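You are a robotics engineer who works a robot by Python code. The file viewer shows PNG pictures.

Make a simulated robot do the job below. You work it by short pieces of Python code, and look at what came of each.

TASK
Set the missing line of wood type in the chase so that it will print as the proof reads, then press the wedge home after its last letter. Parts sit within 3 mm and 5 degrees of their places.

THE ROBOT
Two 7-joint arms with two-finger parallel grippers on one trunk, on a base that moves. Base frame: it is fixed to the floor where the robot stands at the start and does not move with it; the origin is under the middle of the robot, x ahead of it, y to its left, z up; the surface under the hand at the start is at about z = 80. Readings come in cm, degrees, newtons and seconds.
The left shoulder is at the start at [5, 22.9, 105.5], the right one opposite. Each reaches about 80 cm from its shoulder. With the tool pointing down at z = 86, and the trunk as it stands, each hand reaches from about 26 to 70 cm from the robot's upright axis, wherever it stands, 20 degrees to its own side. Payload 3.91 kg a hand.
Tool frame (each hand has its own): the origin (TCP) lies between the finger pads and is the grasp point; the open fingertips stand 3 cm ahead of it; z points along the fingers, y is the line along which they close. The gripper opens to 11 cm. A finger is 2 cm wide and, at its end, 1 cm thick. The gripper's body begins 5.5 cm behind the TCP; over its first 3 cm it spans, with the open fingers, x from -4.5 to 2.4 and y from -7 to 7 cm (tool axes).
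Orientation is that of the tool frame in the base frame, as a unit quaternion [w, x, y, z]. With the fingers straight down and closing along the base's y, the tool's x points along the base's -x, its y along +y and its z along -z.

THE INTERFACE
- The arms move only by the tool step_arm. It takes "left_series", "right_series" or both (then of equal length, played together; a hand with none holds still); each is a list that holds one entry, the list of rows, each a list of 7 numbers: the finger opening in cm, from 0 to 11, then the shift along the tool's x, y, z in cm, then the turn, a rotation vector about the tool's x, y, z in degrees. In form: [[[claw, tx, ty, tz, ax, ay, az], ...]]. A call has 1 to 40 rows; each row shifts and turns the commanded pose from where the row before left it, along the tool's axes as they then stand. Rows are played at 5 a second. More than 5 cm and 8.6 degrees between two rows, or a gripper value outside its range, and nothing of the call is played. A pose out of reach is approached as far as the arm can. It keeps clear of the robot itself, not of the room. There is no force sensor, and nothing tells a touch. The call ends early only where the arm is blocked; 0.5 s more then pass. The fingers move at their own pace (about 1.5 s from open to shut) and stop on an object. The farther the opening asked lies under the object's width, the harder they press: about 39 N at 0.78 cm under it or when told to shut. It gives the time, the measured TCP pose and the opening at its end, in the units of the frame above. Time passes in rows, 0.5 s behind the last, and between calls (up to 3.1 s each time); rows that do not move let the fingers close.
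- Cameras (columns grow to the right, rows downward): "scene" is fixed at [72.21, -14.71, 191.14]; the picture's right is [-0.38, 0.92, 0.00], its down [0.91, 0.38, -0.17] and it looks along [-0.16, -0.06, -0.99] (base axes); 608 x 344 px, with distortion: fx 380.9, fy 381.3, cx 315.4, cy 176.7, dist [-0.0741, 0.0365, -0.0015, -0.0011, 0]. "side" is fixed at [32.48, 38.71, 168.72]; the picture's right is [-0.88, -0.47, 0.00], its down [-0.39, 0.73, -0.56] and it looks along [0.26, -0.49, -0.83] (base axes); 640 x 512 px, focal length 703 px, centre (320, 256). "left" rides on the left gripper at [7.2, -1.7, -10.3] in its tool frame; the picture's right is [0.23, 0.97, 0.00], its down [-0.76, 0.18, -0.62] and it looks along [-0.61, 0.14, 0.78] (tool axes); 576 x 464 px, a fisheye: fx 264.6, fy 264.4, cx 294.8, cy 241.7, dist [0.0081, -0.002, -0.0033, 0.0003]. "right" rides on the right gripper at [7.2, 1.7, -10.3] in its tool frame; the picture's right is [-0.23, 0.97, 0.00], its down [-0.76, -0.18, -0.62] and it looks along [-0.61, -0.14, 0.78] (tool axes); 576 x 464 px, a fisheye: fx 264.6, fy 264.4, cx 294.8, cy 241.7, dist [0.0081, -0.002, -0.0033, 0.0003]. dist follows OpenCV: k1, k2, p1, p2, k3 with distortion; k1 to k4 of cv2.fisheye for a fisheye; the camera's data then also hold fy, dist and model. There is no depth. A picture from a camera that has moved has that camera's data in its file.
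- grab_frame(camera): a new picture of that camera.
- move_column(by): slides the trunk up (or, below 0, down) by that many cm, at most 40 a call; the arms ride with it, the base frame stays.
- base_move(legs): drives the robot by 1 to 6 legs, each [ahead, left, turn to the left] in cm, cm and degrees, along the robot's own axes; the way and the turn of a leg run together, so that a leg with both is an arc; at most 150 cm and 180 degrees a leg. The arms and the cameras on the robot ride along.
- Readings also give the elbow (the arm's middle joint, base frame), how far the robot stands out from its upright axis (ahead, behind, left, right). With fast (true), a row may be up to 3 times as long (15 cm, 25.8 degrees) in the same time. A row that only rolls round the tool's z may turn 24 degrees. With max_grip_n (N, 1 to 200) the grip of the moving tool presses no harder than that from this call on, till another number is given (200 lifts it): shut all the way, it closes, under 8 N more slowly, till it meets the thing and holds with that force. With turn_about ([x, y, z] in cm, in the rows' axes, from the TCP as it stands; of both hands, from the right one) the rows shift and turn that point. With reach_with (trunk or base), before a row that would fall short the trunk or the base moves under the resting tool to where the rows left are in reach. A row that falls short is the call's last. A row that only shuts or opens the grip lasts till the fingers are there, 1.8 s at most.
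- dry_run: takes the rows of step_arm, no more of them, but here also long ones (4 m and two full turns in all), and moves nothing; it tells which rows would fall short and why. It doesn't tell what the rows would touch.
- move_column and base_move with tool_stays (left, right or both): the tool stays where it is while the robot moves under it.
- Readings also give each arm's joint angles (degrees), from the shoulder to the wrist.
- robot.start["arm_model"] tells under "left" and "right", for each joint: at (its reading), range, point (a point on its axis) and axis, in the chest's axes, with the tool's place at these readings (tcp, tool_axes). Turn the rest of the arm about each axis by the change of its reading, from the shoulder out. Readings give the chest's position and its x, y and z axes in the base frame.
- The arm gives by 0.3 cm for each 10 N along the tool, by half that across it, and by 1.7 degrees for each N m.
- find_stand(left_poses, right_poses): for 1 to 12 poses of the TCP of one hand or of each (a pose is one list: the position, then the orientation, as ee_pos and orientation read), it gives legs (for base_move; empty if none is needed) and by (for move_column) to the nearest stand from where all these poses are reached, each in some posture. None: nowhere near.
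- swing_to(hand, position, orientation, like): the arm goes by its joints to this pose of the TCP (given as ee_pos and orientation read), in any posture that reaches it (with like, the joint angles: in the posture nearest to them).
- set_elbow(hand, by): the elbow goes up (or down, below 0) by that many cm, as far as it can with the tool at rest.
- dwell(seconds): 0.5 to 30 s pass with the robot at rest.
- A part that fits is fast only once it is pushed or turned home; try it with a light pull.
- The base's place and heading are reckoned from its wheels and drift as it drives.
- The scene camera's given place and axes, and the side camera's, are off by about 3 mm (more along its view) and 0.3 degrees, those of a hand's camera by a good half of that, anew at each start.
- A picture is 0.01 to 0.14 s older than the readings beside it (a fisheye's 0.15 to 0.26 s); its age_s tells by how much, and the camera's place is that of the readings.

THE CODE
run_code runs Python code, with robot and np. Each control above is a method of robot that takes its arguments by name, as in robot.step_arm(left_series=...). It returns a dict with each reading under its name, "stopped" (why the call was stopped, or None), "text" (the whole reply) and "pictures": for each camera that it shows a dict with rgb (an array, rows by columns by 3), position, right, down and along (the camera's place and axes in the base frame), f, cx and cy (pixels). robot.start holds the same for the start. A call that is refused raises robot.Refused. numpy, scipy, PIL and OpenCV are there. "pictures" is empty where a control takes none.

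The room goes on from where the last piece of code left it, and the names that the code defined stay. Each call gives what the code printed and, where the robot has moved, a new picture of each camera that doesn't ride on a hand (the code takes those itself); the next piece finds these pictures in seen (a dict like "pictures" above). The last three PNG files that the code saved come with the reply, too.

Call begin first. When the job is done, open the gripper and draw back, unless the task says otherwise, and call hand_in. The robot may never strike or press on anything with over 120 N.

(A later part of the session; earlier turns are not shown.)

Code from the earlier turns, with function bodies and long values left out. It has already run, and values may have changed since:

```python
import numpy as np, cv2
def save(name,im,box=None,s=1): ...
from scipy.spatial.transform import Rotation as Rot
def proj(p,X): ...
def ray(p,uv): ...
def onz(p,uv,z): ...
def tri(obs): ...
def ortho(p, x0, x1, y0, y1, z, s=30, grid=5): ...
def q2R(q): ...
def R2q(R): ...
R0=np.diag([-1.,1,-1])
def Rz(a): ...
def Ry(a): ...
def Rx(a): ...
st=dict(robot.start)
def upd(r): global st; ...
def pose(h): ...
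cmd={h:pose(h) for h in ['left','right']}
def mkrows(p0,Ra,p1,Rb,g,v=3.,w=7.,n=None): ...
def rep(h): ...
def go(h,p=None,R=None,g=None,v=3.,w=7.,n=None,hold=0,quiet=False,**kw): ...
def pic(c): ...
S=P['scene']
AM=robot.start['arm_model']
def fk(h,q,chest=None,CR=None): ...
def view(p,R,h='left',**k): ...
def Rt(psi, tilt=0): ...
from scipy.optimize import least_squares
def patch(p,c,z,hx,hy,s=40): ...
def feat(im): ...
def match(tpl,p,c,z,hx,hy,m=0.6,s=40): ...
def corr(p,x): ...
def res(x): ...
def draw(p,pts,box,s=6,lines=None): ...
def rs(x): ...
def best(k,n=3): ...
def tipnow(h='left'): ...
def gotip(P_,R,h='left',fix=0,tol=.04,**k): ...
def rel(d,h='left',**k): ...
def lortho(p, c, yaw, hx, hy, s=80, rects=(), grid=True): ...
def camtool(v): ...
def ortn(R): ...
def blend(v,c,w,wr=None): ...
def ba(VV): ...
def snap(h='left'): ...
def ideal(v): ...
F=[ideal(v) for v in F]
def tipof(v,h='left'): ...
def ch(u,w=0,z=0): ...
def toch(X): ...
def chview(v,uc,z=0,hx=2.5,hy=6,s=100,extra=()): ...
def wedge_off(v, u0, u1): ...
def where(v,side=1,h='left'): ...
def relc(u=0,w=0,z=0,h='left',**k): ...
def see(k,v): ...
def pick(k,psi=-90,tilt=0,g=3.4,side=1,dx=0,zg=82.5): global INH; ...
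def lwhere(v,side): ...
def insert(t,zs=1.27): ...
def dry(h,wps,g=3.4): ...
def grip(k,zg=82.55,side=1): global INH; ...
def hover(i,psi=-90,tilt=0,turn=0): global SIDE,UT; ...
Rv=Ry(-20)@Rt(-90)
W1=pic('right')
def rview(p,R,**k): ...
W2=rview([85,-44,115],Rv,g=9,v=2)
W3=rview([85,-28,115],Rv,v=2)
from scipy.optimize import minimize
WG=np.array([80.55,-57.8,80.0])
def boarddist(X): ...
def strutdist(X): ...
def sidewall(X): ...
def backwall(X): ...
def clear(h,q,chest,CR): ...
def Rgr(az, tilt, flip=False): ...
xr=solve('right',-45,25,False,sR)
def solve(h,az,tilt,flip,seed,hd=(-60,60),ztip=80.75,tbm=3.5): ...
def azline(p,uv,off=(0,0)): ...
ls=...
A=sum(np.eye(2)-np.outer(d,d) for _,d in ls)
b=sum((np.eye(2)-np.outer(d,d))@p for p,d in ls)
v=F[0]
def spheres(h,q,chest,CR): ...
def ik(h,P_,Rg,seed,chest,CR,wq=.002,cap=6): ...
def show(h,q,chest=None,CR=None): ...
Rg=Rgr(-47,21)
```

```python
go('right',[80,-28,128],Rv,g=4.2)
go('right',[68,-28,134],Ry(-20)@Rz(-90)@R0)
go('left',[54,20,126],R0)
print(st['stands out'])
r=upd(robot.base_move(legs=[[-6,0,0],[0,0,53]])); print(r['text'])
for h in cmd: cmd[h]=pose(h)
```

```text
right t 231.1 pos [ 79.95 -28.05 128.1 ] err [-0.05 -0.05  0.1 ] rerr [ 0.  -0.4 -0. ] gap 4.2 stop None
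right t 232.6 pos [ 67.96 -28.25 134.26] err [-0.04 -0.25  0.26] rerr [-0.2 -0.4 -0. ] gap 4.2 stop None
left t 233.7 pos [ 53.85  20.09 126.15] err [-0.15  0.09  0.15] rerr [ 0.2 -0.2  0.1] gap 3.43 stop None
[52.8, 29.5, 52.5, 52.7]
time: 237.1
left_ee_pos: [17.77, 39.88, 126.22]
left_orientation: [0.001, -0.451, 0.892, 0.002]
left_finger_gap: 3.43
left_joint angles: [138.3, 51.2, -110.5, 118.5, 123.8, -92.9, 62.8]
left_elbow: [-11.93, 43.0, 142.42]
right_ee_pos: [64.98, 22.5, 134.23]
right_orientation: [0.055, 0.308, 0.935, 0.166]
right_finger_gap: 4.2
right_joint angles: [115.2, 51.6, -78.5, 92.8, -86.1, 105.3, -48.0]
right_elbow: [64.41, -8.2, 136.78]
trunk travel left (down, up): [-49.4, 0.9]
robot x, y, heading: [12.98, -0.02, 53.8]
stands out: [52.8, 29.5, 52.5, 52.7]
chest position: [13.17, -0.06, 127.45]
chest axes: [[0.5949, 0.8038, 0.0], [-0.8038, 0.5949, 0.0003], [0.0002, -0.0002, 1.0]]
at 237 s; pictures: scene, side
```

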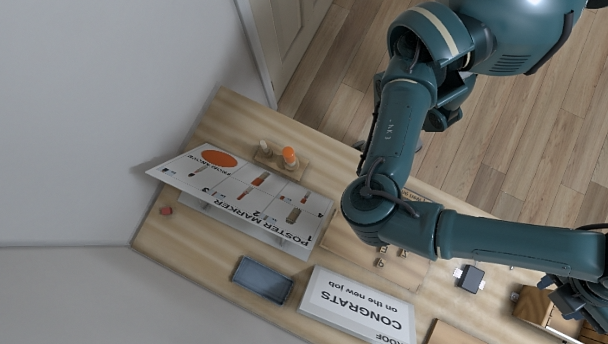

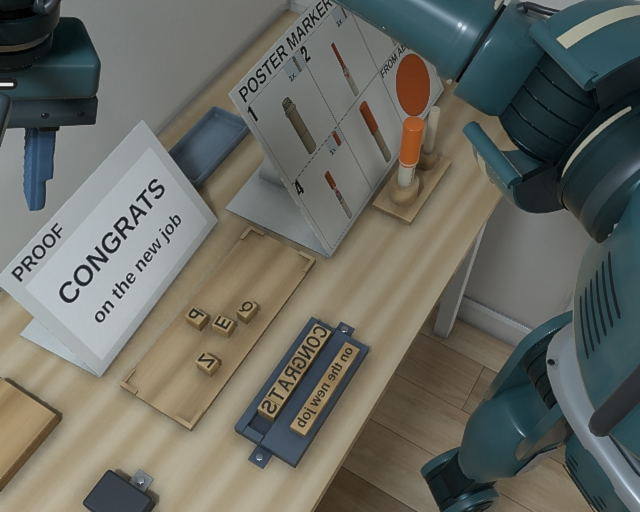

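```python
def drive(dx,dy,turn=0,**k):
    hd=st['robot x, y, heading'][2]; d=Rz(-hd)@[dx,dy,0]
    r=upd(robot.base_move(legs=[[float(d[0]),float(d[1]),turn]],**k))
    for h in cmd: cmd[h]=pose(h)
    print(r['stopped'],r['robot x, y, heading'],r['chest position'],r['stands out'],r['time']); return r
r=drive(2,-16)
save('a.png',pic('scene'),(220,0,520,220),4)
```

```text
None [15.26, -16.01, 53.3] [15.18, -15.82, 127.39] [52.8, 29.5, 52.5, 52.7] 239.1
at 239 s; pictures: scene, side, a.png
```

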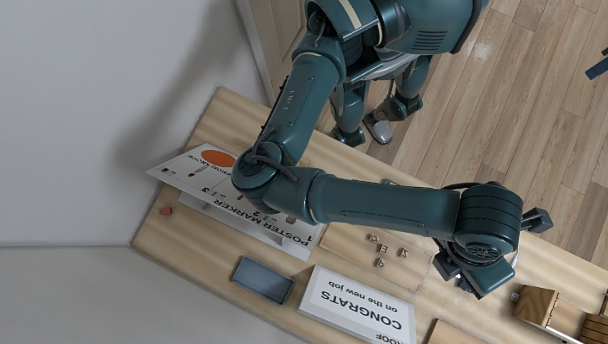

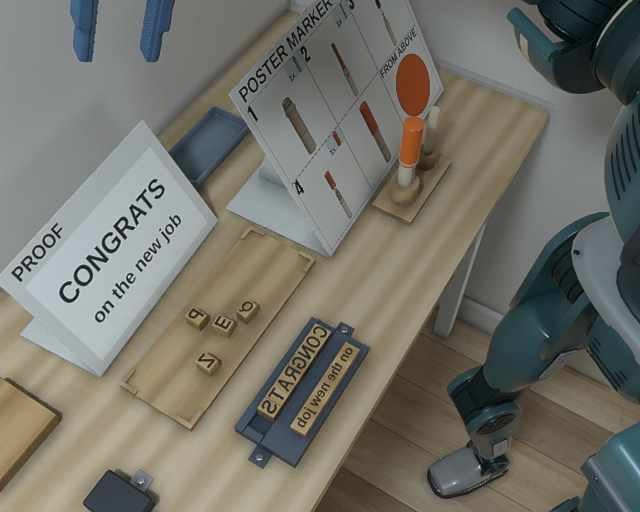

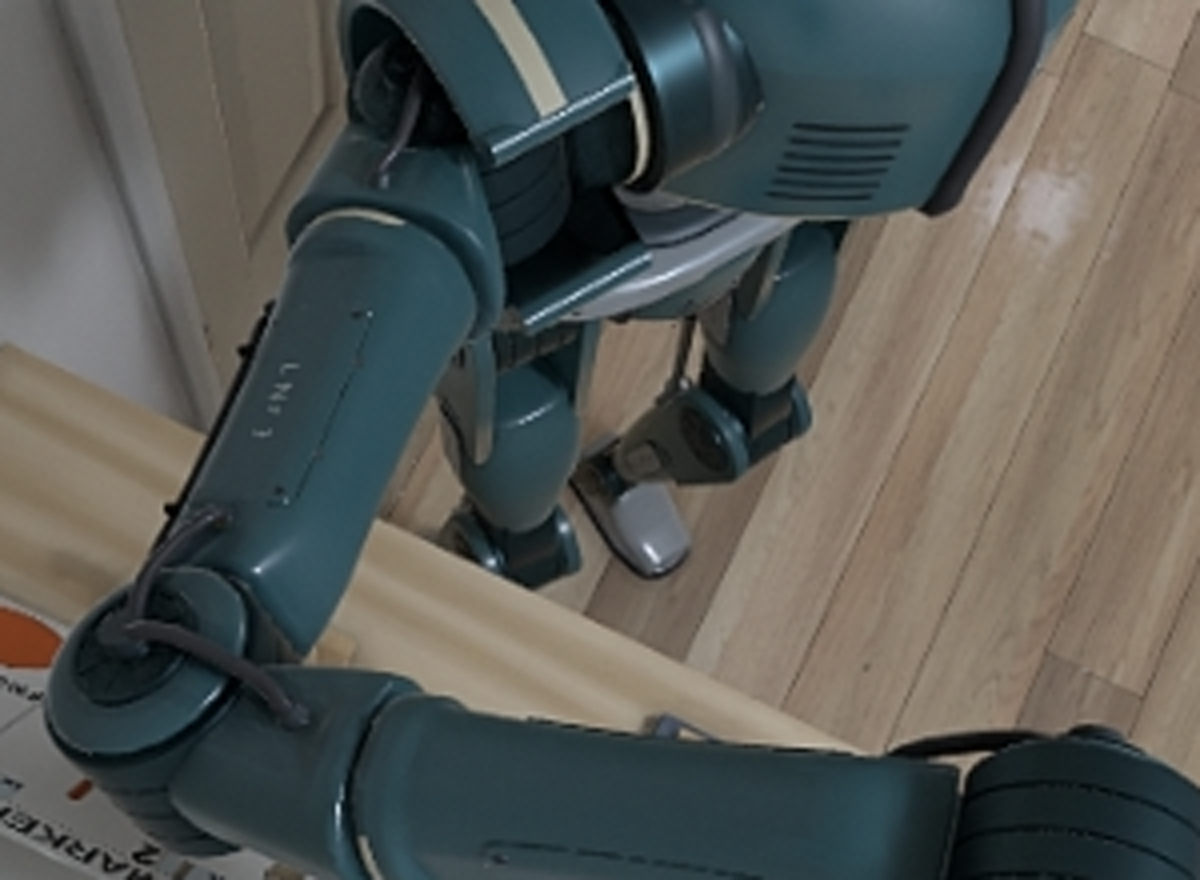

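```python
r=drive(5.8,-2)
def CH(): return np.array(st['chest position']),np.array(st['chest axes']).T
q0=np.array(st['right_joint angles']); show('right',q0)
Rg=Rgr(-45,19)
q1,ok=ik('right',np.array([78,-46,117])-Rg@[0,0,2.55],Rg,np.array([70,105,-115,80,-60,80,-35.]),*CH(),wq=.005,cap=5); print(ok); show('right',q1)
for s in np.linspace(0,1,9): show('right',q0+(q1-q0)*s)
```

```text
stopped in leg 1: the robot was blocked (the scanner: something stands in the base's way); the commanded pose is now the measured one [15.99, -15.89, 53.3] [15.86, -16.17, 127.46] [52.8, 29.5, 52.5, 52.7] 241.6
q [115, 52, -78, 93, -86, 105, -48] tcp [ 67.6   6.3 134.2] el [ 67. -25. 137.] board 23.8 strut 22.5 side 26.6 back 22.3 table 39.5
True
q [46, 119, -56, 80, -77, 105, -26] tcp [ 78.6 -45.4 119.4] el [ 54. -50. 138.] board 11.2 strut 22.5 side 4.3 back 4.8 table 37.1
q [115, 52, -78, 93, -86, 105, -48] tcp [ 67.6   6.3 134.2] el [ 67. -25. 137.] board 23.8 strut 22.5 side 26.6 back 22.3 table 39.5
q [106, 60, -76, 91, -85, 105, -45] tcp [ 72.3   2.3 128.8] el [ 68. -28. 133.] board 19.8 strut 22.5 side 26.5 back 20.4 table 39.5
q [98, 69, -73, 90, -84, 105, -42] tcp [ 76.   -3.1 123.6] el [ 68. -32. 130.] board 17.0 strut 22.5 side 22.4 back 15.3 table 39.5
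q [89, 77, -70, 88, -83, 105, -40] tcp [ 78.7  -9.5 119. ] el [ 66. -36. 128.] board 11.4 strut 22.5 side 18.1 back 11.3 table 36.4
q [80, 86, -67, 87, -82, 105, -37] tcp [ 80.3 -16.8 115.6] el [ 65. -41. 128.] board 8.0 strut 22.5 side 13.8 back 8.3 table 32.7
q [72, 94, -64, 85, -81, 105, -34] tcp [ 80.9 -24.6 113.7] el [ 62. -44. 128.] board 6.7 strut 22.5 side 10.0 back 6.5 table 30.7
q [63, 102, -61, 83, -79, 105, -31] tcp [ 80.7 -32.3 113.7] el [ 59. -47. 131.] board 6.8 strut 22.5 side 6.9 back 5.8 table 30.8
q [54, 111, -59, 82, -78, 105, -28] tcp [ 79.8 -39.5 115.6] el [ 57. -49. 134.] board 8.1 strut 22.5 side 5.0 back 4.9 table 32.9
q [46, 119, -56, 80, -77, 105, -26] tcp [ 78.6 -45.4 119.4] el [ 54. -50. 138.] board 11.2 strut 22.5 side 4.3 back 4.8 table 37.1
at 242 s; pictures: scene, side
```

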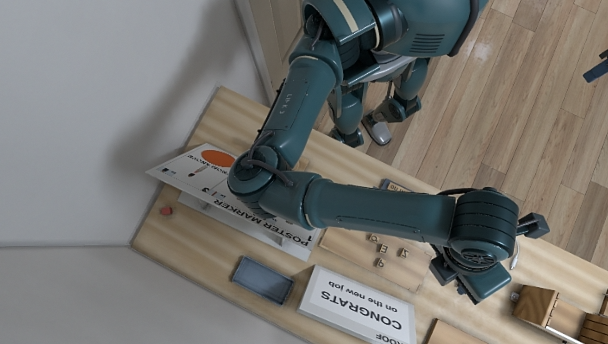

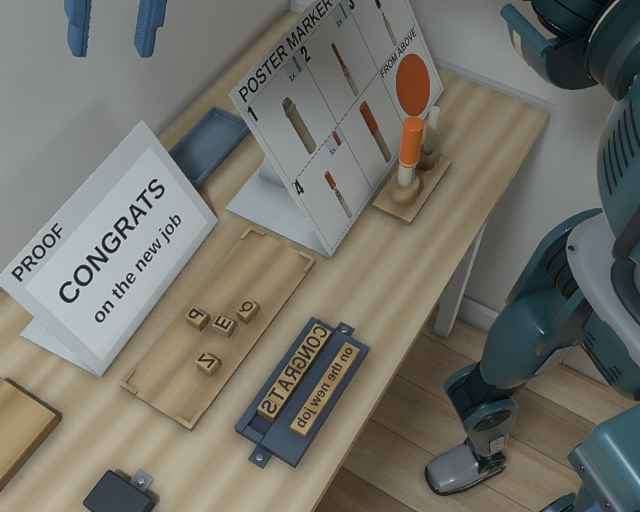

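```python
r=drive(4,0.5); print(r['text'])
```

```text
stopped in leg 1: the robot was blocked (the scanner: something stands in the base's way); the commanded pose is now the measured one [15.99, -15.89, 53.3] [15.86, -16.17, 127.46] [52.8, 29.5, 52.5, 52.7] 243.3
time: 243.3
left_ee_pos: [20.43, 23.73, 126.13]
left_orientation: [0.002, -0.45, 0.893, 0.002]
left_finger_gap: 3.43
left_joint angles: [138.3, 51.2, -110.5, 118.5, 123.8, -92.9, 62.8]
left_elbow: [-9.33, 26.72, 142.62]
right_ee_pos: [67.46, 6.32, 134.2]
right_orientation: [0.055, 0.308, 0.935, 0.166]
right_finger_gap: 4.2
right_joint angles: [115.1, 51.6, -78.5, 92.8, -86.1, 105.2, -48.0]
right_elbow: [66.62, -24.68, 136.48]
trunk travel left (down, up): [-49.4, 0.9]
robot x, y, heading: [15.99, -15.89, 53.3]
stands out: [52.8, 29.5, 52.5, 52.7]
chest position: [15.86, -16.17, 127.46]
chest axes: [[0.5958, 0.8031, 0.0], [-0.8031, 0.5958, 0.0], [0.0, 0.0, 1.0]]
stopped in leg 1: the robot was blocked (the scanner: something stands in the base's way); the commanded pose is now the measured one
at 243 s; pictures: scene, side
```

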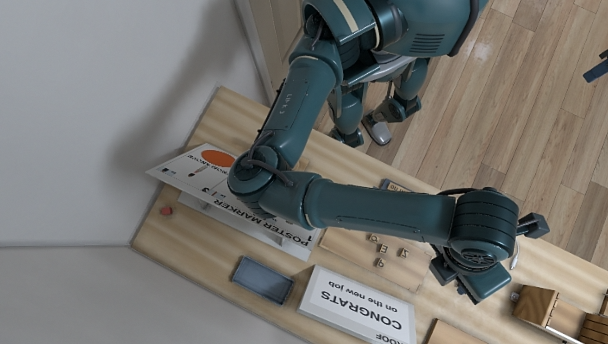

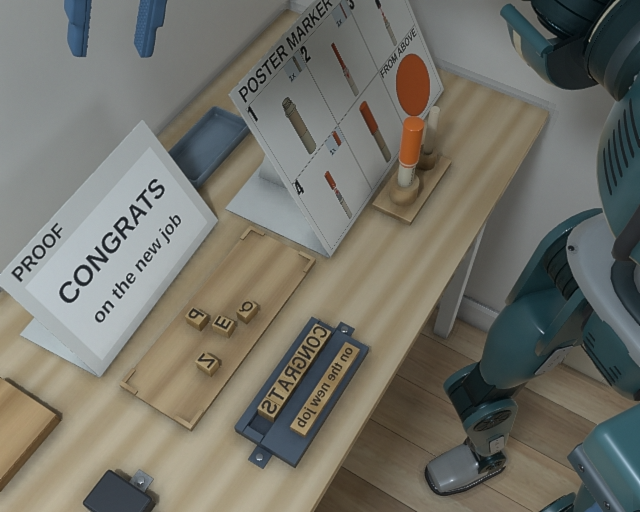

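```python
def best_at(bx,by,hd,az,tilt,ztip=80.85,seed=None,z=128.0):
    Rg=Rgr(az,tilt); chs=np.array([bx,by,z])
    q,ok=ik('right',np.r_[WG[:2],ztip]-Rg@[0,0,2.55],Rg,np.array([55,70,-141,35,-30,55,-50.]) if seed is None else seed,chs,Rz(hd),wq=.0001)
    print((bx,by,hd,az,tilt),ok,end=' '); show('right',q,chs,Rz(hd)); return q
for b in [(15.7,-20,53),(15.6,-23,53),(15.5,-25,53),(18,-25,40),(20,-26,30),(16,-22,65),(23,-24,15)]:
    for az,tilt in ((-45,19),(-45,12),(-35,16)):
        best_at(*b,az,tilt)
```

```text
(15.7, -20, 53, -45, 19) True q [46, 72, -142, 29, -16, 57, -59] tcp [ 81.1 -57.2  83.3] el [ 64. -42. 120.] board 0.7 strut 6.5 side 1.3 back 1.6 table 0.9
(15.7, -20, 53, -45, 12) True q [50, 78, -142, 38, -14, 49, -63] tcp [ 80.9 -57.4  83.3] el [ 64. -44. 122.] board 1.1 strut 6.6 side 0.5 back 2.6 table 1.0
(15.7, -20, 53, -35, 16) True q [54, 78, -142, 40, -25, 48, -65] tcp [ 81.  -57.2  83.3] el [ 64. -44. 122.] board 1.1 strut 6.0 side 1.7 back 3.5 table 0.9
(15.6, -23, 53, -45, 19) True q [56, 75, -142, 38, -28, 54, -51] tcp [ 81.1 -57.2  83.3] el [ 65. -45. 121.] board 1.6 strut 6.5 side 1.3 back 1.6 table 0.9
(15.6, -23, 53, -45, 12) True q [60, 80, -142, 45, -28, 47, -54] tcp [ 80.9 -57.4  83.3] el [ 64. -47. 123.] board 1.5 strut 6.6 side 0.5 back 2.6 table 1.0
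(15.6, -23, 53, -35, 16) True q [62, 80, -142, 47, -37, 47, -56] tcp [ 81.  -57.2  83.3] el [ 64. -47. 123.] board 1.5 strut 6.0 side 1.7 back 3.5 table 0.9
(15.5, -25, 53, -45, 19) True q [61, 75, -142, 42, -35, 54, -46] tcp [ 81.1 -57.2  83.3] el [ 65. -47. 122.] board 1.8 strut 6.5 side 1.3 back 1.6 table 0.9
(15.5, -25, 53, -45, 12) True q [65, 81, -142, 49, -35, 46, -48] tcp [ 80.9 -57.4  83.3] el [ 64. -49. 124.] board 1.6 strut 6.6 side 0.5 back 2.6 table 1.0
(15.5, -25, 53, -35, 16) True q [66, 80, -142, 50, -44, 47, -50] tcp [ 81.  -57.2  83.3] el [ 64. -49. 124.] board 1.6 strut 6.0 side 1.7 back 3.5 table 0.9
(18, -25, 40, -45, 19) True q [74, 65, -142, 48, -53, 56, -34] tcp [ 81.1 -57.2  83.3] el [ 64. -52. 123.] board 1.9 strut 6.5 side 1.3 back 1.6 table 0.9
(18, -25, 40, -45, 12) True q [78, 71, -142, 55, -55, 49, -34] tcp [ 80.9 -57.4  83.3] el [ 63. -54. 124.] board 1.5 strut 6.6 side -0.1 back 2.6 table 1.0
(18, -25, 40, -35, 16) True q [78, 69, -142, 55, -60, 51, -38] tcp [ 81.  -57.2  83.3] el [ 64. -54. 124.] board 1.5 strut 6.0 side 0.8 back 3.5 table 0.9
(20, -26, 30, -45, 19) True q [78, 53, -142, 48, -57, 59, -28] tcp [ 81.1 -57.2  83.3] el [ 64. -55. 122.] board 1.8 strut 6.5 side -0.1 back 1.6 table 0.9
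(20, -26, 30, -45, 12) True q [81, 58, -142, 56, -59, 51, -28] tcp [ 80.9 -57.4  83.3] el [ 63. -57. 124.] board 1.4 strut 6.6 side -2.8 back 2.6 table 1.0
(20, -26, 30, -35, 16) True q [81, 56, -142, 56, -64, 53, -32] tcp [ 81.  -57.2  83.3] el [ 64. -56. 124.] board 1.4 strut 6.0 side -1.8 back 3.5 table 0.9
(16, -22, 65, -45, 19) True q [15, 78, -128, 33, 7, 53, -68] tcp [ 81.1 -57.2  83.3] el [ 66. -39. 120.] board 1.5 strut 6.5 side 1.3 back 1.6 table 0.9
(16, -22, 65, -45, 12) True q [15, 81, -130, 40, 18, 48, -78] tcp [ 80.9 -57.4  83.3] el [ 67. -40. 122.] board 1.6 strut 6.6 side 0.5 back 2.6 table 1.0
(16, -22, 65, -35, 16) True q [24, 82, -135, 43, 7, 44, -80] tcp [ 81.  -57.2  83.3] el [ 67. -39. 122.] board 1.8 strut 6.0 side 1.7 back 3.5 table 0.9
(23, -24, 15, -45, 19) True q [77, 34, -142, 39, -56, 63, -31] tcp [ 81.1 -57.2  83.3] el [ 62. -54. 120.] board 0.7 strut 6.5 side 0.4 back 1.6 table 0.9
(23, -24, 15, -45, 12) False q [110, 84, -142, 91, -100, 36, -13] tcp [ 78.1 -65.7  94.4] el [ 46. -73. 128.] board 3.3 strut 13.0 side -19.7 back 11.3 table 11.4
(23, -24, 15, -35, 16) False q [111, 84, -142, 94, -106, 35, -13] tcp [ 79.3 -64.6  95.9] el [ 46. -73. 128.] board 2.3 strut 12.8 side -19.8 back 11.0 table 12.6
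at 243 s; pictures: none, as the robot has not moved
```

```python
go('right',[72,-15,128],Rz(-65)@R0); show('right',st['right_joint angles'])
go('right',[71,-30,124],Rt(-90)); show('right',st['right_joint angles'])
W4=rview([68,-42,122],Rt(-90)); show('right',st['right_joint angles'])
save('a.png',W4,None,2)
```

```text
right t 245.4 pos [ 72.07 -15.22 127.96] err [ 0.07 -0.22 -0.04] rerr [0.3 0.2 0.2] gap 4.2 stop None
q [158, 80, -128, 102, -73, 115, -39] tcp [ 72.2 -15.  128. ] el [ 64. -41. 134.] board 19.4 strut 22.4 side 13.8 back 18.6 table 39.6
right t 246.1 pos [ 71.93 -16.15 127.56] err [ 0.93 13.85  3.56] rerr [-0.1  0.1 22.7] gap 4.2 stop None
q [169, 81, -140, 104, -73, 115, -38] tcp [ 72.  -16.3 127.6] el [ 63. -42. 133.] board 19.0 strut 22.5 side 12.6 back 18.7 table 39.5
right t 246.7 pos [ 72.13 -16.09 127.54] err [ 4.13 25.91  5.54] rerr [-0.1  0.1 22.7] gap 4.2 stop None
[63.14, -41.85, 133.08] [41.2, 29.5, 52.5, 59.4] [168.9, 80.7, -140.1, 103.4, -72.9, 115.2, -38.0]
q [169, 81, -140, 103, -73, 115, -38] tcp [ 72.2 -16.3 127.6] el [ 63. -42. 133.] board 18.9 strut 22.5 side 12.6 back 18.5 table 39.5
at 247 s; pictures: scene, side, a.png
```

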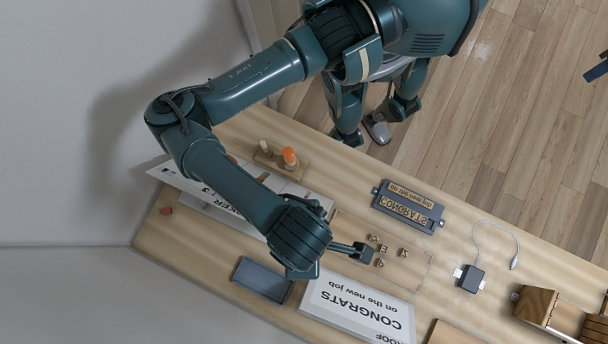

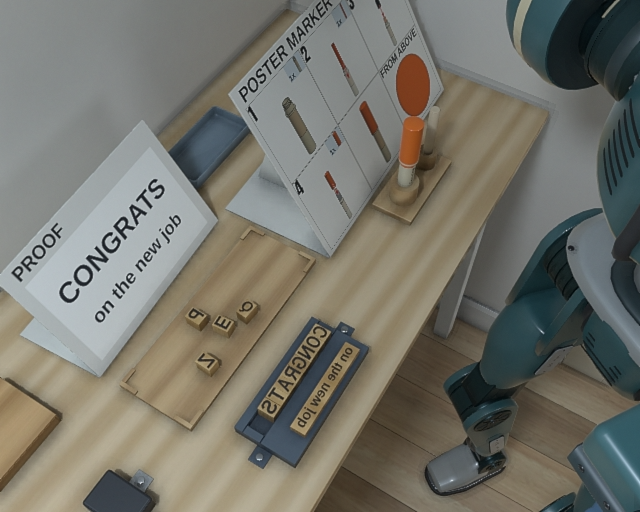

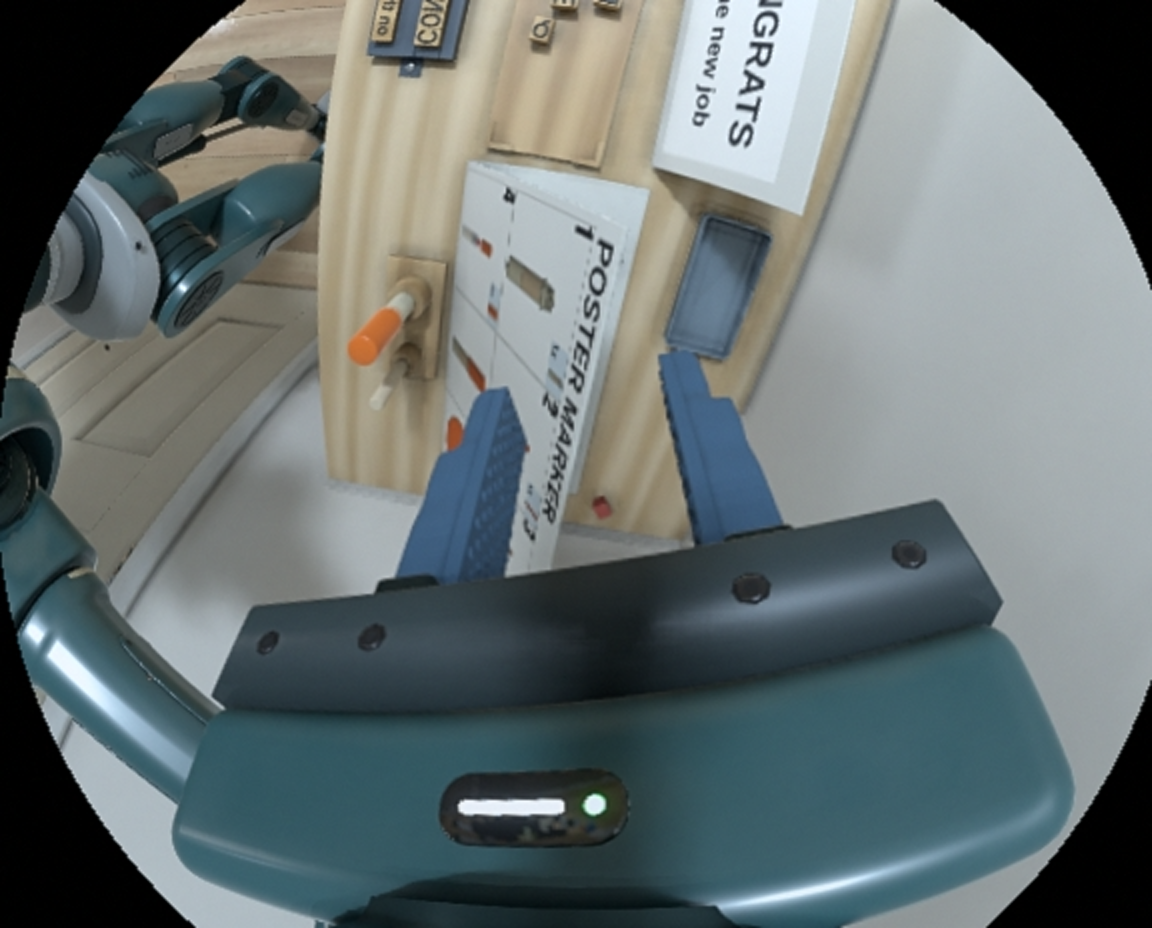

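```python
cmd['right']=pose('right')
_go=go
def go(h,*a,**k):
    r=_go(h,*a,**k)
    if 'out of reach' in r['text']:
        print('SHORT',[l for l in r['text'].split('\n') if 'out of reach' in l]); cmd[h]=pose(h)
    return r
def pathmin(h,q0,q1,n=12):
    m={}
    for s in np.linspace(0,1,n):
        c,_,_,_=clear(h,q0+(q1-q0)*s,*CH())
        for k,v in c.items(): m[k]=min(m.get(k,99),round(float(v.min()),1))
    return m
def swing(h,q1,lim=1.0,P_=None,R_=None):
    q0=np.array(st[h+'_joint angles']); m=pathmin(h,q0,np.array(q1)); print('path',m)
    assert min(m['board'],m['side'],m['back'],m['strut'])>=lim
    _,t,R=fk(h,q1)
    if P_ is not None: t,R=P_,R_
    r=upd(robot.swing_to(hand=h,position=[float(x) for x in t],orientation=[float(x) for x in R2q(R)],like=[float(x) for x in q1]))
    cmd[h]=(t,R); rep(h); show(h,st[h+'_joint angles']); return r
Rq=Ry(8)@Rt(-90)
q1,ok=ik('right',np.array([70,-36,124.]),Rq,np.array([100,105,-80,100,-70,105,-40.]),*CH(),wq=.005,cap=5); print(ok); show('right',q1)
print(pathmin('right',np.array(st['right_joint angles']),q1))
```

```text
True
q [68, 125, -53, 106, -66, 110, -48] tcp [ 70. -36. 124.] el [ 49. -53. 135.] board 14.9 strut 22.5 side 0.3 back 17.9 table 39.5
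{'board': 8.6, 'strut': 19.1, 'side': 0.3, 'back': 14.3, 'table': 34.8}
at 247 s; pictures: none, as the robot has not moved
```

```python
Rg=Rgr(-42,17)
q1,ok=ik('right',np.array([79,-40,120.]),Rg,np.array([60,110,-70,80,-70,100,-30.]),*CH(),wq=.002,cap=7); print(ok); show('right',q1)
print(pathmin('right',np.array(st['right_joint angles']),q1))
qc=np.array(st['right_joint angles'])
for s in np.linspace(0,1,7): show('right',qc+(q1-qc)*s)
```

```text
True
q [24, 125, -47, 85, -63, 93, -24] tcp [ 79. -40. 120.] el [ 55. -46. 143.] board 11.8 strut 22.5 side 8.0 back 5.3 table 37.6
{'board': 2.2, 'strut': 17.7, 'side': 3.4, 'back': 5.3, 'table': 27.3}
q [169, 81, -140, 103, -73, 115, -38] tcp [ 72.2 -16.3 127.6] el [ 63. -42. 133.] board 18.9 strut 22.5 side 12.6 back 18.5 table 39.5
q [145, 88, -125, 100, -71, 112, -36] tcp [ 72.8 -16.4 120.7] el [ 64. -42. 129.] board 11.6 strut 22.5 side 12.1 back 14.7 table 37.8
q [121, 96, -109, 97, -70, 108, -33] tcp [ 73.3 -19.9 114.9] el [ 62. -45. 126.] board 5.5 strut 21.4 side 9.5 back 11.2 table 31.5
q [97, 103, -93, 94, -68, 104, -31] tcp [ 73.9 -26.  111.3] el [ 59. -48. 127.] board 2.3 strut 17.4 side 6.1 back 9.3 table 27.7
q [73, 110, -78, 91, -66, 101, -29] tcp [ 74.7 -33.1 111.1] el [ 56. -50. 131.] board 2.9 strut 21.6 side 3.7 back 8.7 table 27.6
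q [49, 118, -62, 88, -65, 97, -27] tcp [ 76.3 -38.8 114.5] el [ 55. -50. 137.] board 6.6 strut 22.5 side 4.0 back 7.3 table 31.5
q [24, 125, -47, 85, -63, 93, -24] tcp [ 79. -40. 120.] el [ 55. -46. 143.] board 11.8 strut 22.5 side 8.0 back 5.3 table 37.6
at 247 s; pictures: none, as the robot has not moved
```

```python
def Rint(Ra,Rb,s): return Ra@Rot.from_rotvec(s*Rot.from_matrix(Ra.T@Rb).as_rotvec()).as_matrix()
wps=[np.array(w,float) for w in ([150,96,-122,98,-72,110,-36],[115,114,-98,92,-69,105,-32],[70,125,-72,87,-66,99,-28])]+[q1]
qq=qc
for w in wps:
    show('right',w); print('   ',pathmin('right',qq,w)); qq=w
```

```text
q [150, 96, -122, 98, -72, 110, -36] tcp [ 74.7 -18.  121.9] el [ 62. -44. 126.] board 13.2 strut 22.5 side 10.1 back 12.8 table 38.3
    {'board': 13.2, 'strut': 22.5, 'side': 10.1, 'back': 12.8, 'table': 38.3}
q [115, 114, -98, 92, -69, 105, -32] tcp [ 75.5 -30.  113.7] el [ 55. -51. 123.] board 5.5 strut 18.1 side 3.0 back 9.6 table 30.2
    {'board': 5.5, 'strut': 15.3, 'side': 3.0, 'back': 9.5, 'table': 30.2}
q [70, 125, -72, 87, -66, 99, -28] tcp [ 75.3 -43.3 116.6] el [ 50. -54. 134.] board 8.2 strut 22.5 side 0.0 back 8.4 table 33.5
    {'board': 4.9, 'strut': 18.1, 'side': -0.1, 'back': 8.4, 'table': 29.6}
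q [24, 125, -47, 85, -63, 93, -24] tcp [ 79. -40. 120.] el [ 55. -46. 143.] board 11.8 strut 22.5 side 8.0 back 5.3 table 37.6
    {'board': 8.2, 'strut': 22.5, 'side': 0.0, 'back': 5.3, 'table': 33.5}
at 247 s; pictures: none, as the robot has not moved
```

```python
def planpath(h,qa,qb,nw=3,mg=6.,chest=None):
    chest=chest or CH(); rng=np.array(AM[h]['range'])
    def f(x):
        Q=np.vstack([qa,x.reshape(nw,7),qb]); r=list(np.diff(Q,axis=0).ravel()*.03)
        for i in range(nw+1):
            for s in (.25,.5,.75,1):
                c,_,_,_=clear(h,Q[i]+(Q[i+1]-Q[i])*s,*chest)
                r+=[3*max(0,mg-c[k].min()) for k in ('board','side','back','strut')]
        return r
    x0=np.array([qa+(qb-qa)*(i+1)/(nw+1) for i in range(nw)]).ravel()
    lo=np.tile(rng[:,0]+3,nw); hi=np.tile(rng[:,1]-3,nw)
    s=least_squares(f,np.clip(x0,lo+.1,hi-.1),bounds=(lo,hi),max_nfev=30)
    return list(s.x.reshape(nw,7))+[qb]
wps=planpath('right',qc,q1); qq=qc
for w in wps:
    show('right',w); print('   ',pathmin('right',qq,w)); qq=w
```

```text
q [133, 92, -114, 98, -71, 108, -37] tcp [ 74.2 -16.9 119.1] el [ 63. -43. 128.] board 10.2 strut 22.5 side 11.1 back 12.5 table 36.1
    {'board': 10.2, 'strut': 22.5, 'side': 11.1, 'back': 12.5, 'table': 36.1}
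q [96, 100, -88, 92, -68, 100, -36] tcp [ 76.6 -23.  114.3] el [ 60. -47. 127.] board 6.6 strut 22.5 side 7.1 back 8.7 table 31.0
    {'board': 6.6, 'strut': 22.5, 'side': 7.1, 'back': 8.7, 'table': 31.0}
q [57, 102, -58, 89, -62, 98, -34] tcp [ 76.7 -24.8 113.4] el [ 60. -47. 131.] board 6.0 strut 22.4 side 7.4 back 7.5 table 30.0
    {'board': 6.0, 'strut': 22.4, 'side': 6.9, 'back': 7.5, 'table': 30.0}
q [24, 125, -47, 85, -63, 93, -24] tcp [ 79. -40. 120.] el [ 55. -46. 143.] board 11.8 strut 22.5 side 8.0 back 5.3 table 37.6
    {'board': 5.9, 'strut': 22.4, 'side': 6.0, 'back': 5.3, 'table': 30.0}
at 247 s; pictures: none, as the robot has not moved
```

```python
r=swing('right',wps[0]); print(r['text'])
```

```text
path {'board': 10.2, 'strut': 22.5, 'side': 11.1, 'back': 12.5, 'table': 36.1}
right t 248.9 pos [ 74.2  -16.95 118.89] err [-0.03 -0.   -0.2 ] rerr [0.1 0.1 0.1] gap 4.2 stop None
q [155, 92, -135, 97, -72, 109, -37] tcp [ 74.2 -17.2 118.9] el [ 63. -43. 127.] board 10.0 strut 22.5 side 11.0 back 12.5 table 35.9
time: 248.9
left_ee_pos: [20.3, 23.76, 126.09]
left_orientation: [0.001, -0.45, 0.893, 0.001]
left_finger_gap: 3.43
left_joint angles: [138.2, 51.3, -110.6, 118.6, 123.7, -92.8, 62.8]
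left_elbow: [-9.42, 26.71, 142.22]
right_ee_pos: [74.2, -16.95, 118.89]
right_orientation: [-0.146, 0.62, 0.771, -0.02]
right_finger_gap: 4.2
right_joint angles: [154.9, 92.4, -135.2, 97.3, -71.7, 108.7, -37.0]
right_elbow: [62.75, -43.1, 127.11]
trunk travel left (down, up): [-49.4, 0.9]
robot x, y, heading: [15.99, -15.89, 53.3]
stands out: [43.1, 29.5, 52.5, 59.5]
chest position: [15.74, -16.32, 127.4]
chest axes: [[0.5958, 0.8031, 0.0003], [-0.8031, 0.5958, 0.0], [-0.0002, -0.0002, 1.0]]
at 249 s; pictures: scene, side
```

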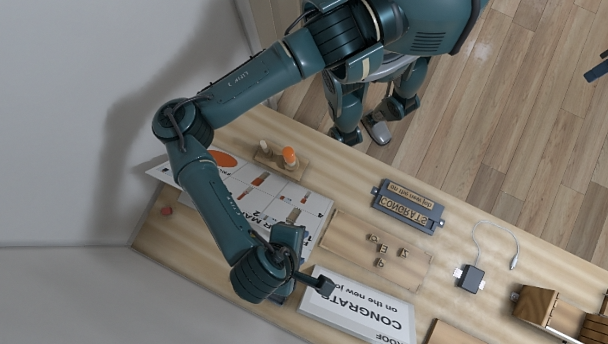

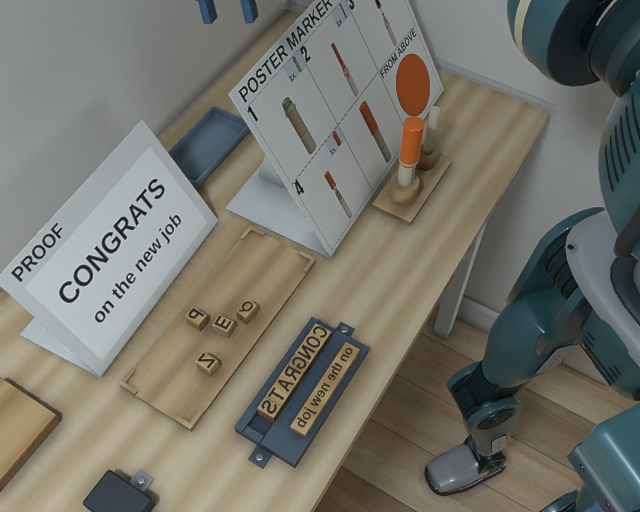

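```python
r=swing('right',wps[1])
```

```text
path {'board': 6.4, 'strut': 22.5, 'side': 7.0, 'back': 8.8, 'table': 30.9}
right t 251.8 pos [ 76.43 -23.16 114.19] err [-0.01 -0.09  0.01] rerr [ 0.1 -0.  -0. ] gap 4.2 stop None
q [100, 101, -91, 92, -68, 100, -36] tcp [ 76.6 -23.1 114.2] el [ 60. -47. 127.] board 6.6 strut 22.8 side 7.0 back 8.7 table 30.9
at 252 s; pictures: scene, side
```

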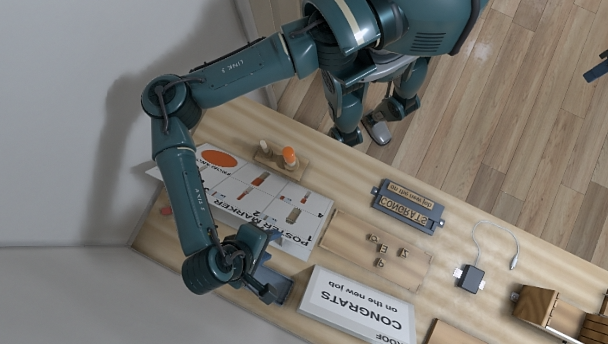

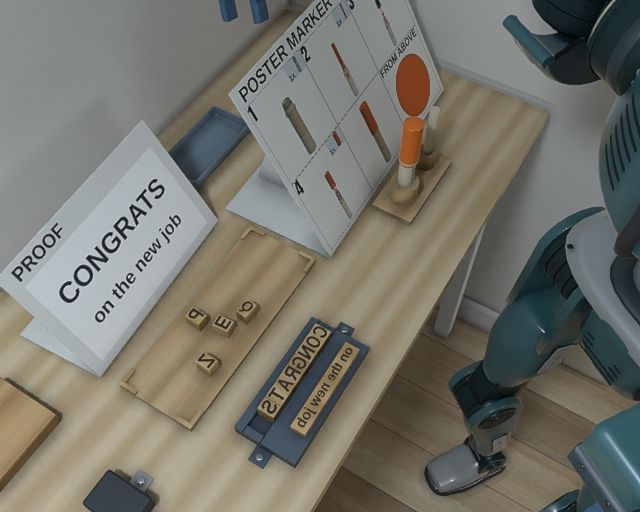

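```python
r=swing('right',wps[2])
r=swing('right',wps[3])
W5=pic('right'); W5['tp'],W5['tR']=pose('right')
save('a.png',W5,None,2)
save('b.png',ortho(W5,45,100,-68,-10,80,18,5))
```

```text
path {'board': 6.3, 'strut': 22.8, 'side': 6.9, 'back': 7.4, 'table': 30.3}
right t 253.9 pos [ 76.8  -24.76 113.92] err [0.03 0.01 0.15] rerr [0.1 0.  0.1] gap 4.2 stop None
q [53, 102, -54, 88, -61, 99, -34] tcp [ 76.8 -24.7 113.9] el [ 60. -47. 131.] board 6.3 strut 22.0 side 7.7 back 7.4 table 30.4
path {'board': 6.3, 'strut': 22.0, 'side': 6.3, 'back': 5.4, 'table': 30.4}
right t 255.5 pos [ 78.97 -39.7  119.83] err [0.08 0.13 0.19] rerr [-0.1 -0.2 -0.1] gap 4.2 stop None
q [25, 125, -47, 85, -64, 93, -24] tcp [ 78.8 -39.8 119.7] el [ 55. -46. 143.] board 11.4 strut 22.4 side 7.9 back 5.5 table 37.3
at 256 s; pictures: scene, side, a.png, b.png
```

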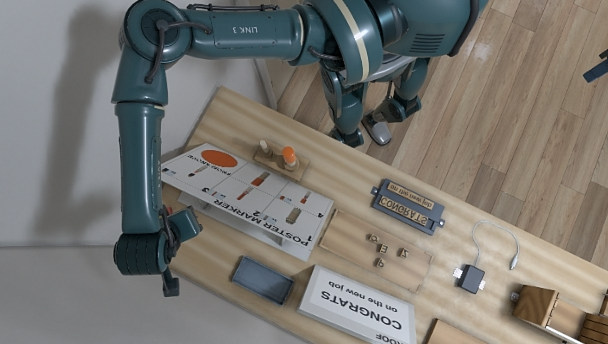

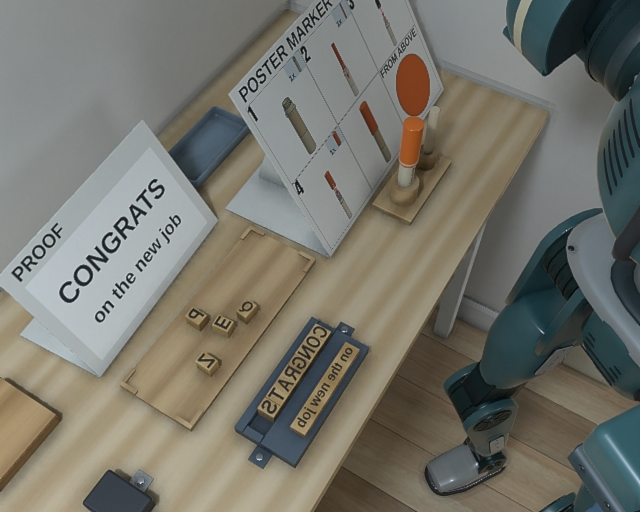

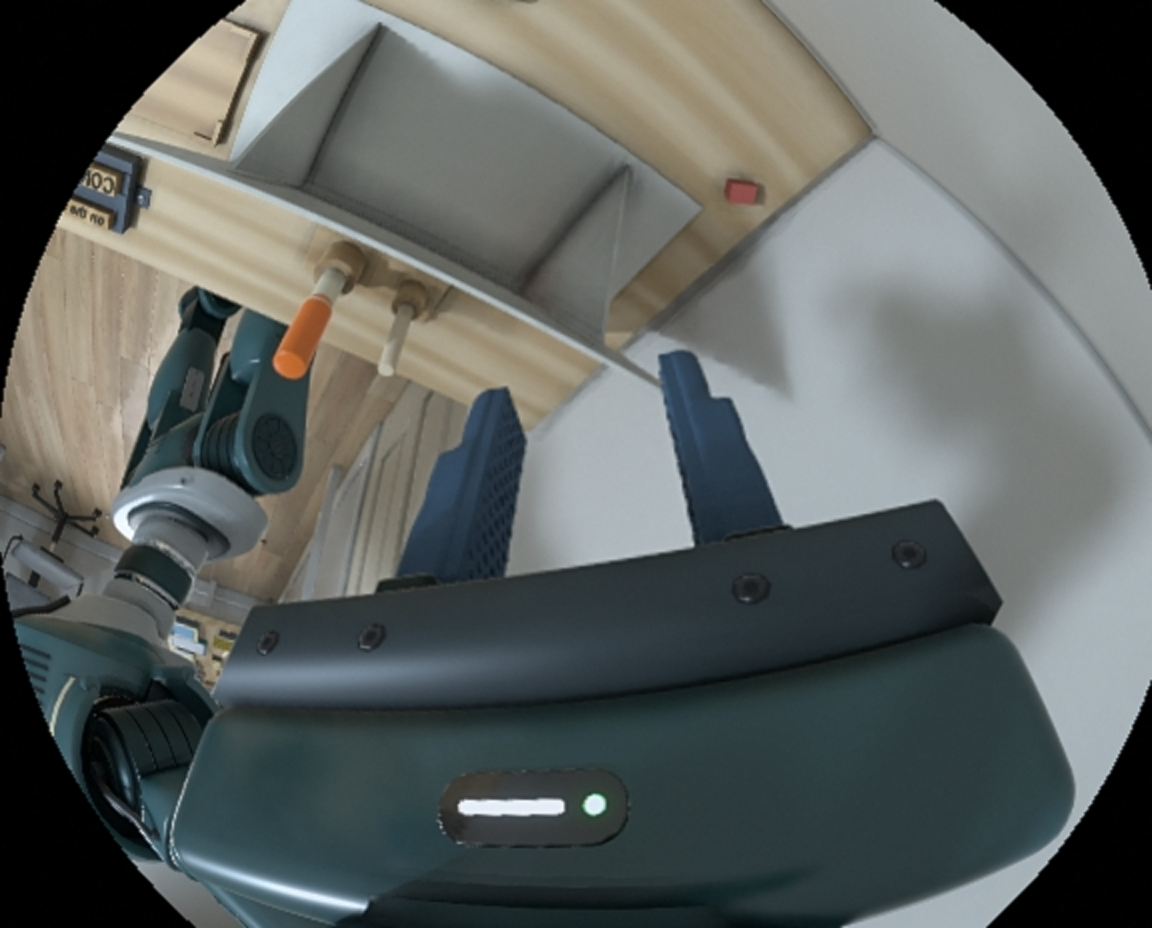

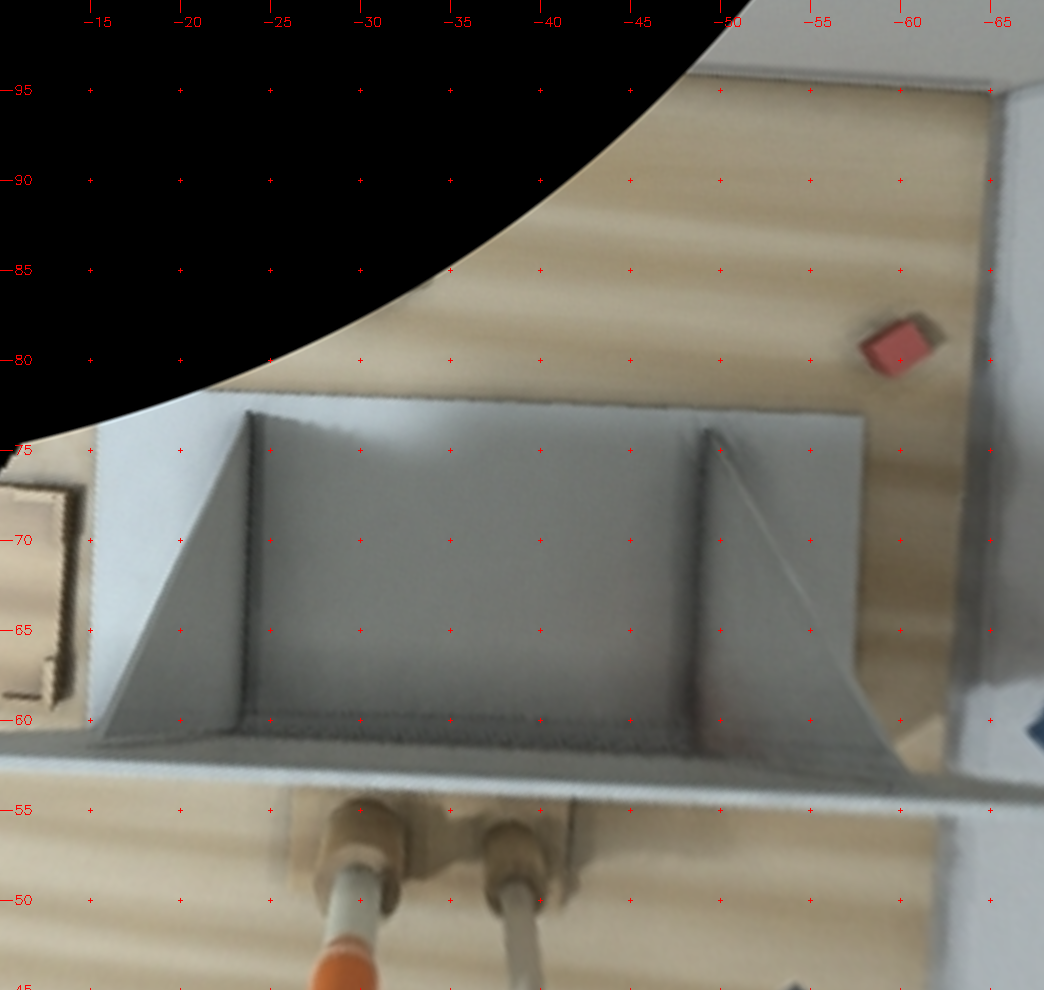

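```python
W6=rview(None,Rg@Rz(-28)); show('right',st['right_joint angles'])
def persp(p,d,f=700,W=900,H=800):
    d=np.array(d,float); d/=np.linalg.norm(d); r=np.cross(d,[0,0,1]); r/=np.linalg.norm(r); dn=np.cross(d,r)
    U,Vv=np.meshgrid(np.arange(W)-W/2,np.arange(H)-H/2)
    uv=proj(p,p['position']+d+U[...,None]/f*r+Vv[...,None]/f*dn).astype(np.float32)
    q=dict(rgb=cv2.remap(p['rgb'],uv[...,0],uv[...,1],cv2.INTER_CUBIC),position=p['position'],right=r,down=dn,along=d,f=f,cx=W/2,cy=H/2); return q
pv=persp(W6,np.array([15,-45,105])-W6['position'])
wl=lambda x,z: [x,-63.9-.051*(x-81),z]
save('a.png',draw(pv,[],(0,0,900,800),1,[(wl(x,0),wl(x,150)) for x in (10,)]))
```

```text
right t 256.8 pos [ 78.97 -39.73 119.8 ] err [0.08 0.1  0.16] rerr [-0.   0.4  0.2] gap 4.2 stop None
[54.95, -46.86, 141.81] [39.2, 29.5, 52.5, 71.2] [28.5, 122.9, -46.7, 84.8, -66.4, 96.3, -51.0]
q [28, 123, -47, 85, -66, 96, -51] tcp [ 78.8 -39.9 119.7] el [ 55. -47. 142.] board 11.7 strut 22.4 side 7.2 back 7.9 table 36.9
at 257 s; pictures: scene, side, a.png
```

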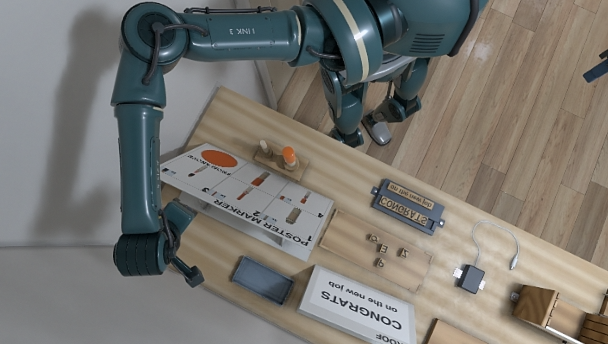

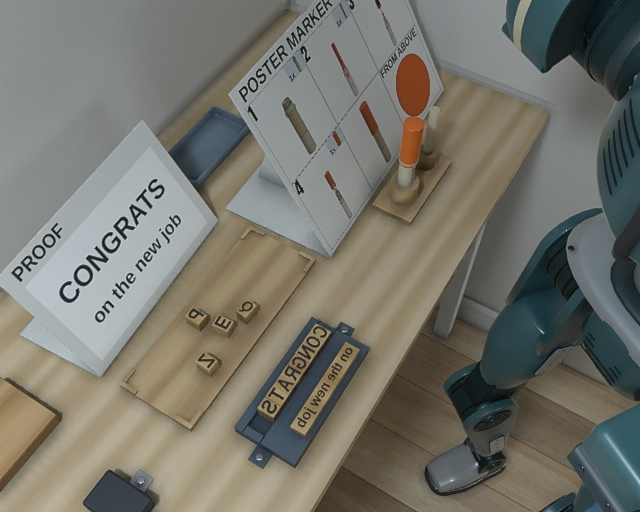

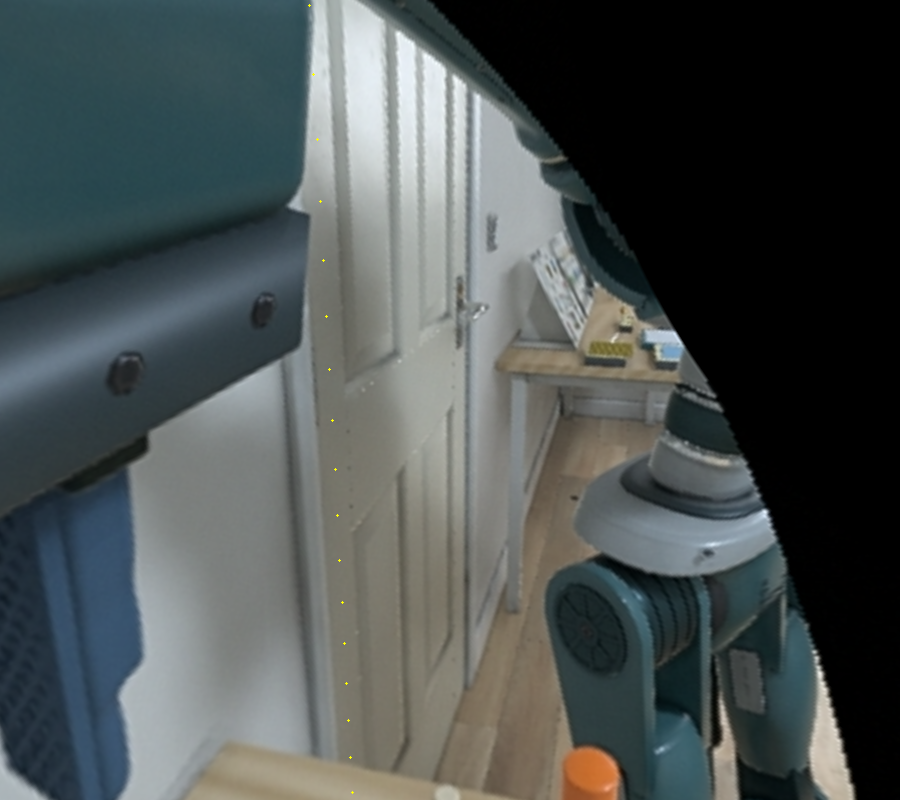

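```python
for b in [(15.1,-25,53),(15,-28,53),(15,-26,60),(15,-29,60),(15,-29,67),(17,-29,67),(15,-32,67),(17,-30,75)]:
    for az,tilt in ((-45,18),):
        best_at(*b,az,tilt,seed=np.array([45,85,-135,45,-25,50,-55.]))
```

```text
(15.1, -25, 53, -45, 18) True q [60, 75, -142, 41, -33, 53, -47] tcp [ 81.1 -57.2  83.3] el [ 64. -47. 122.] board 1.6 strut 6.5 side 1.2 back 1.8 table 0.9
(15, -28, 53, -45, 18) True q [66, 75, -142, 45, -40, 53, -40] tcp [ 81.1 -57.2  83.3] el [ 65. -50. 123.] board 1.9 strut 6.5 side 1.2 back 1.8 table 0.9
(15, -26, 60, -45, 18) True q [50, 80, -142, 42, -20, 50, -53] tcp [ 81.1 -57.2  83.3] el [ 66. -45. 123.] board 2.1 strut 6.5 side 1.2 back 1.8 table 0.9
(15, -29, 60, -45, 18) True q [59, 81, -142, 48, -32, 50, -44] tcp [ 81.1 -57.2  83.3] el [ 66. -48. 124.] board 2.5 strut 6.5 side 1.2 back 1.8 table 0.9
(15, -29, 67, -45, 18) True q [41, 83, -142, 46, -8, 47, -57] tcp [ 81.1 -57.2  83.3] el [ 67. -43. 123.] board 2.7 strut 6.5 side 1.2 back 1.8 table 0.9
(17, -29, 67, -45, 18) True q [47, 87, -142, 54, -17, 43, -53] tcp [ 81.1 -57.2  83.3] el [ 69. -45. 125.] board 3.7 strut 6.5 side 1.2 back 1.8 table 0.9
(15, -32, 67, -45, 18) True q [52, 85, -142, 51, -22, 46, -47] tcp [ 81.1 -57.2  83.3] el [ 67. -47. 124.] board 3.1 strut 6.5 side 1.2 back 1.8 table 0.9
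(17, -30, 75, -45, 18) True q [14, 84, -131, 52, 16, 43, -71] tcp [ 81.1 -57.2  83.3] el [ 70. -39. 123.] board 3.6 strut 6.5 side 1.2 back 1.8 table 0.9
at 257 s; pictures: none, as the robot has not moved
```

```python
OFF=np.array([.35,-1.25,0])
_clear=clear
def clear(h,q,chest,CR):
    c,t,R,pts=_clear(h,q,chest-OFF,CR); return c,t+OFF,R,pts+OFF
go('right',[75,-38,121],Rg@Rz(-28)); q=np.array(st['right_joint angles']); show('right',q)
ch0,_=CH()
for dx,dy,hd in ((-1,0,60),(-1,0,66),(-1,-6,66),(-1,-12,66)):
    show('right',q,ch0+[dx,dy,0],Rz(hd))
```

```text
right t 257.7 pos [ 74.94 -38.02 120.87] err [-0.06 -0.02 -0.13] rerr [0.  0.3 0. ] gap 4.2 stop None
q [32, 129, -48, 96, -64, 96, -45] tcp [ 74.9 -38.  120.9] el [ 52. -48. 144.] board 12.4 strut 21.2 side 7.5 back 12.4 table 38.1
q [32, 129, -48, 96, -64, 96, -45] tcp [ 76.  -31.1 120.9] el [ 55. -43. 144.] board 12.7 strut 20.2 side 12.0 back 12.2 table 38.1
q [32, 129, -48, 96, -64, 96, -45] tcp [ 77.2 -24.6 120.9] el [ 57. -39. 144.] board 12.7 strut 22.6 side 16.4 back 11.9 table 38.1
q [32, 129, -48, 96, -64, 96, -45] tcp [ 77.2 -30.6 120.9] el [ 57. -45. 144.] board 12.7 strut 22.3 side 10.4 back 11.5 table 38.1
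q [32, 129, -48, 96, -64, 96, -45] tcp [ 77.2 -36.6 120.9] el [ 57. -51. 144.] board 12.7 strut 28.3 side 4.4 back 11.2 table 38.1
at 258 s; pictures: scene, side
```

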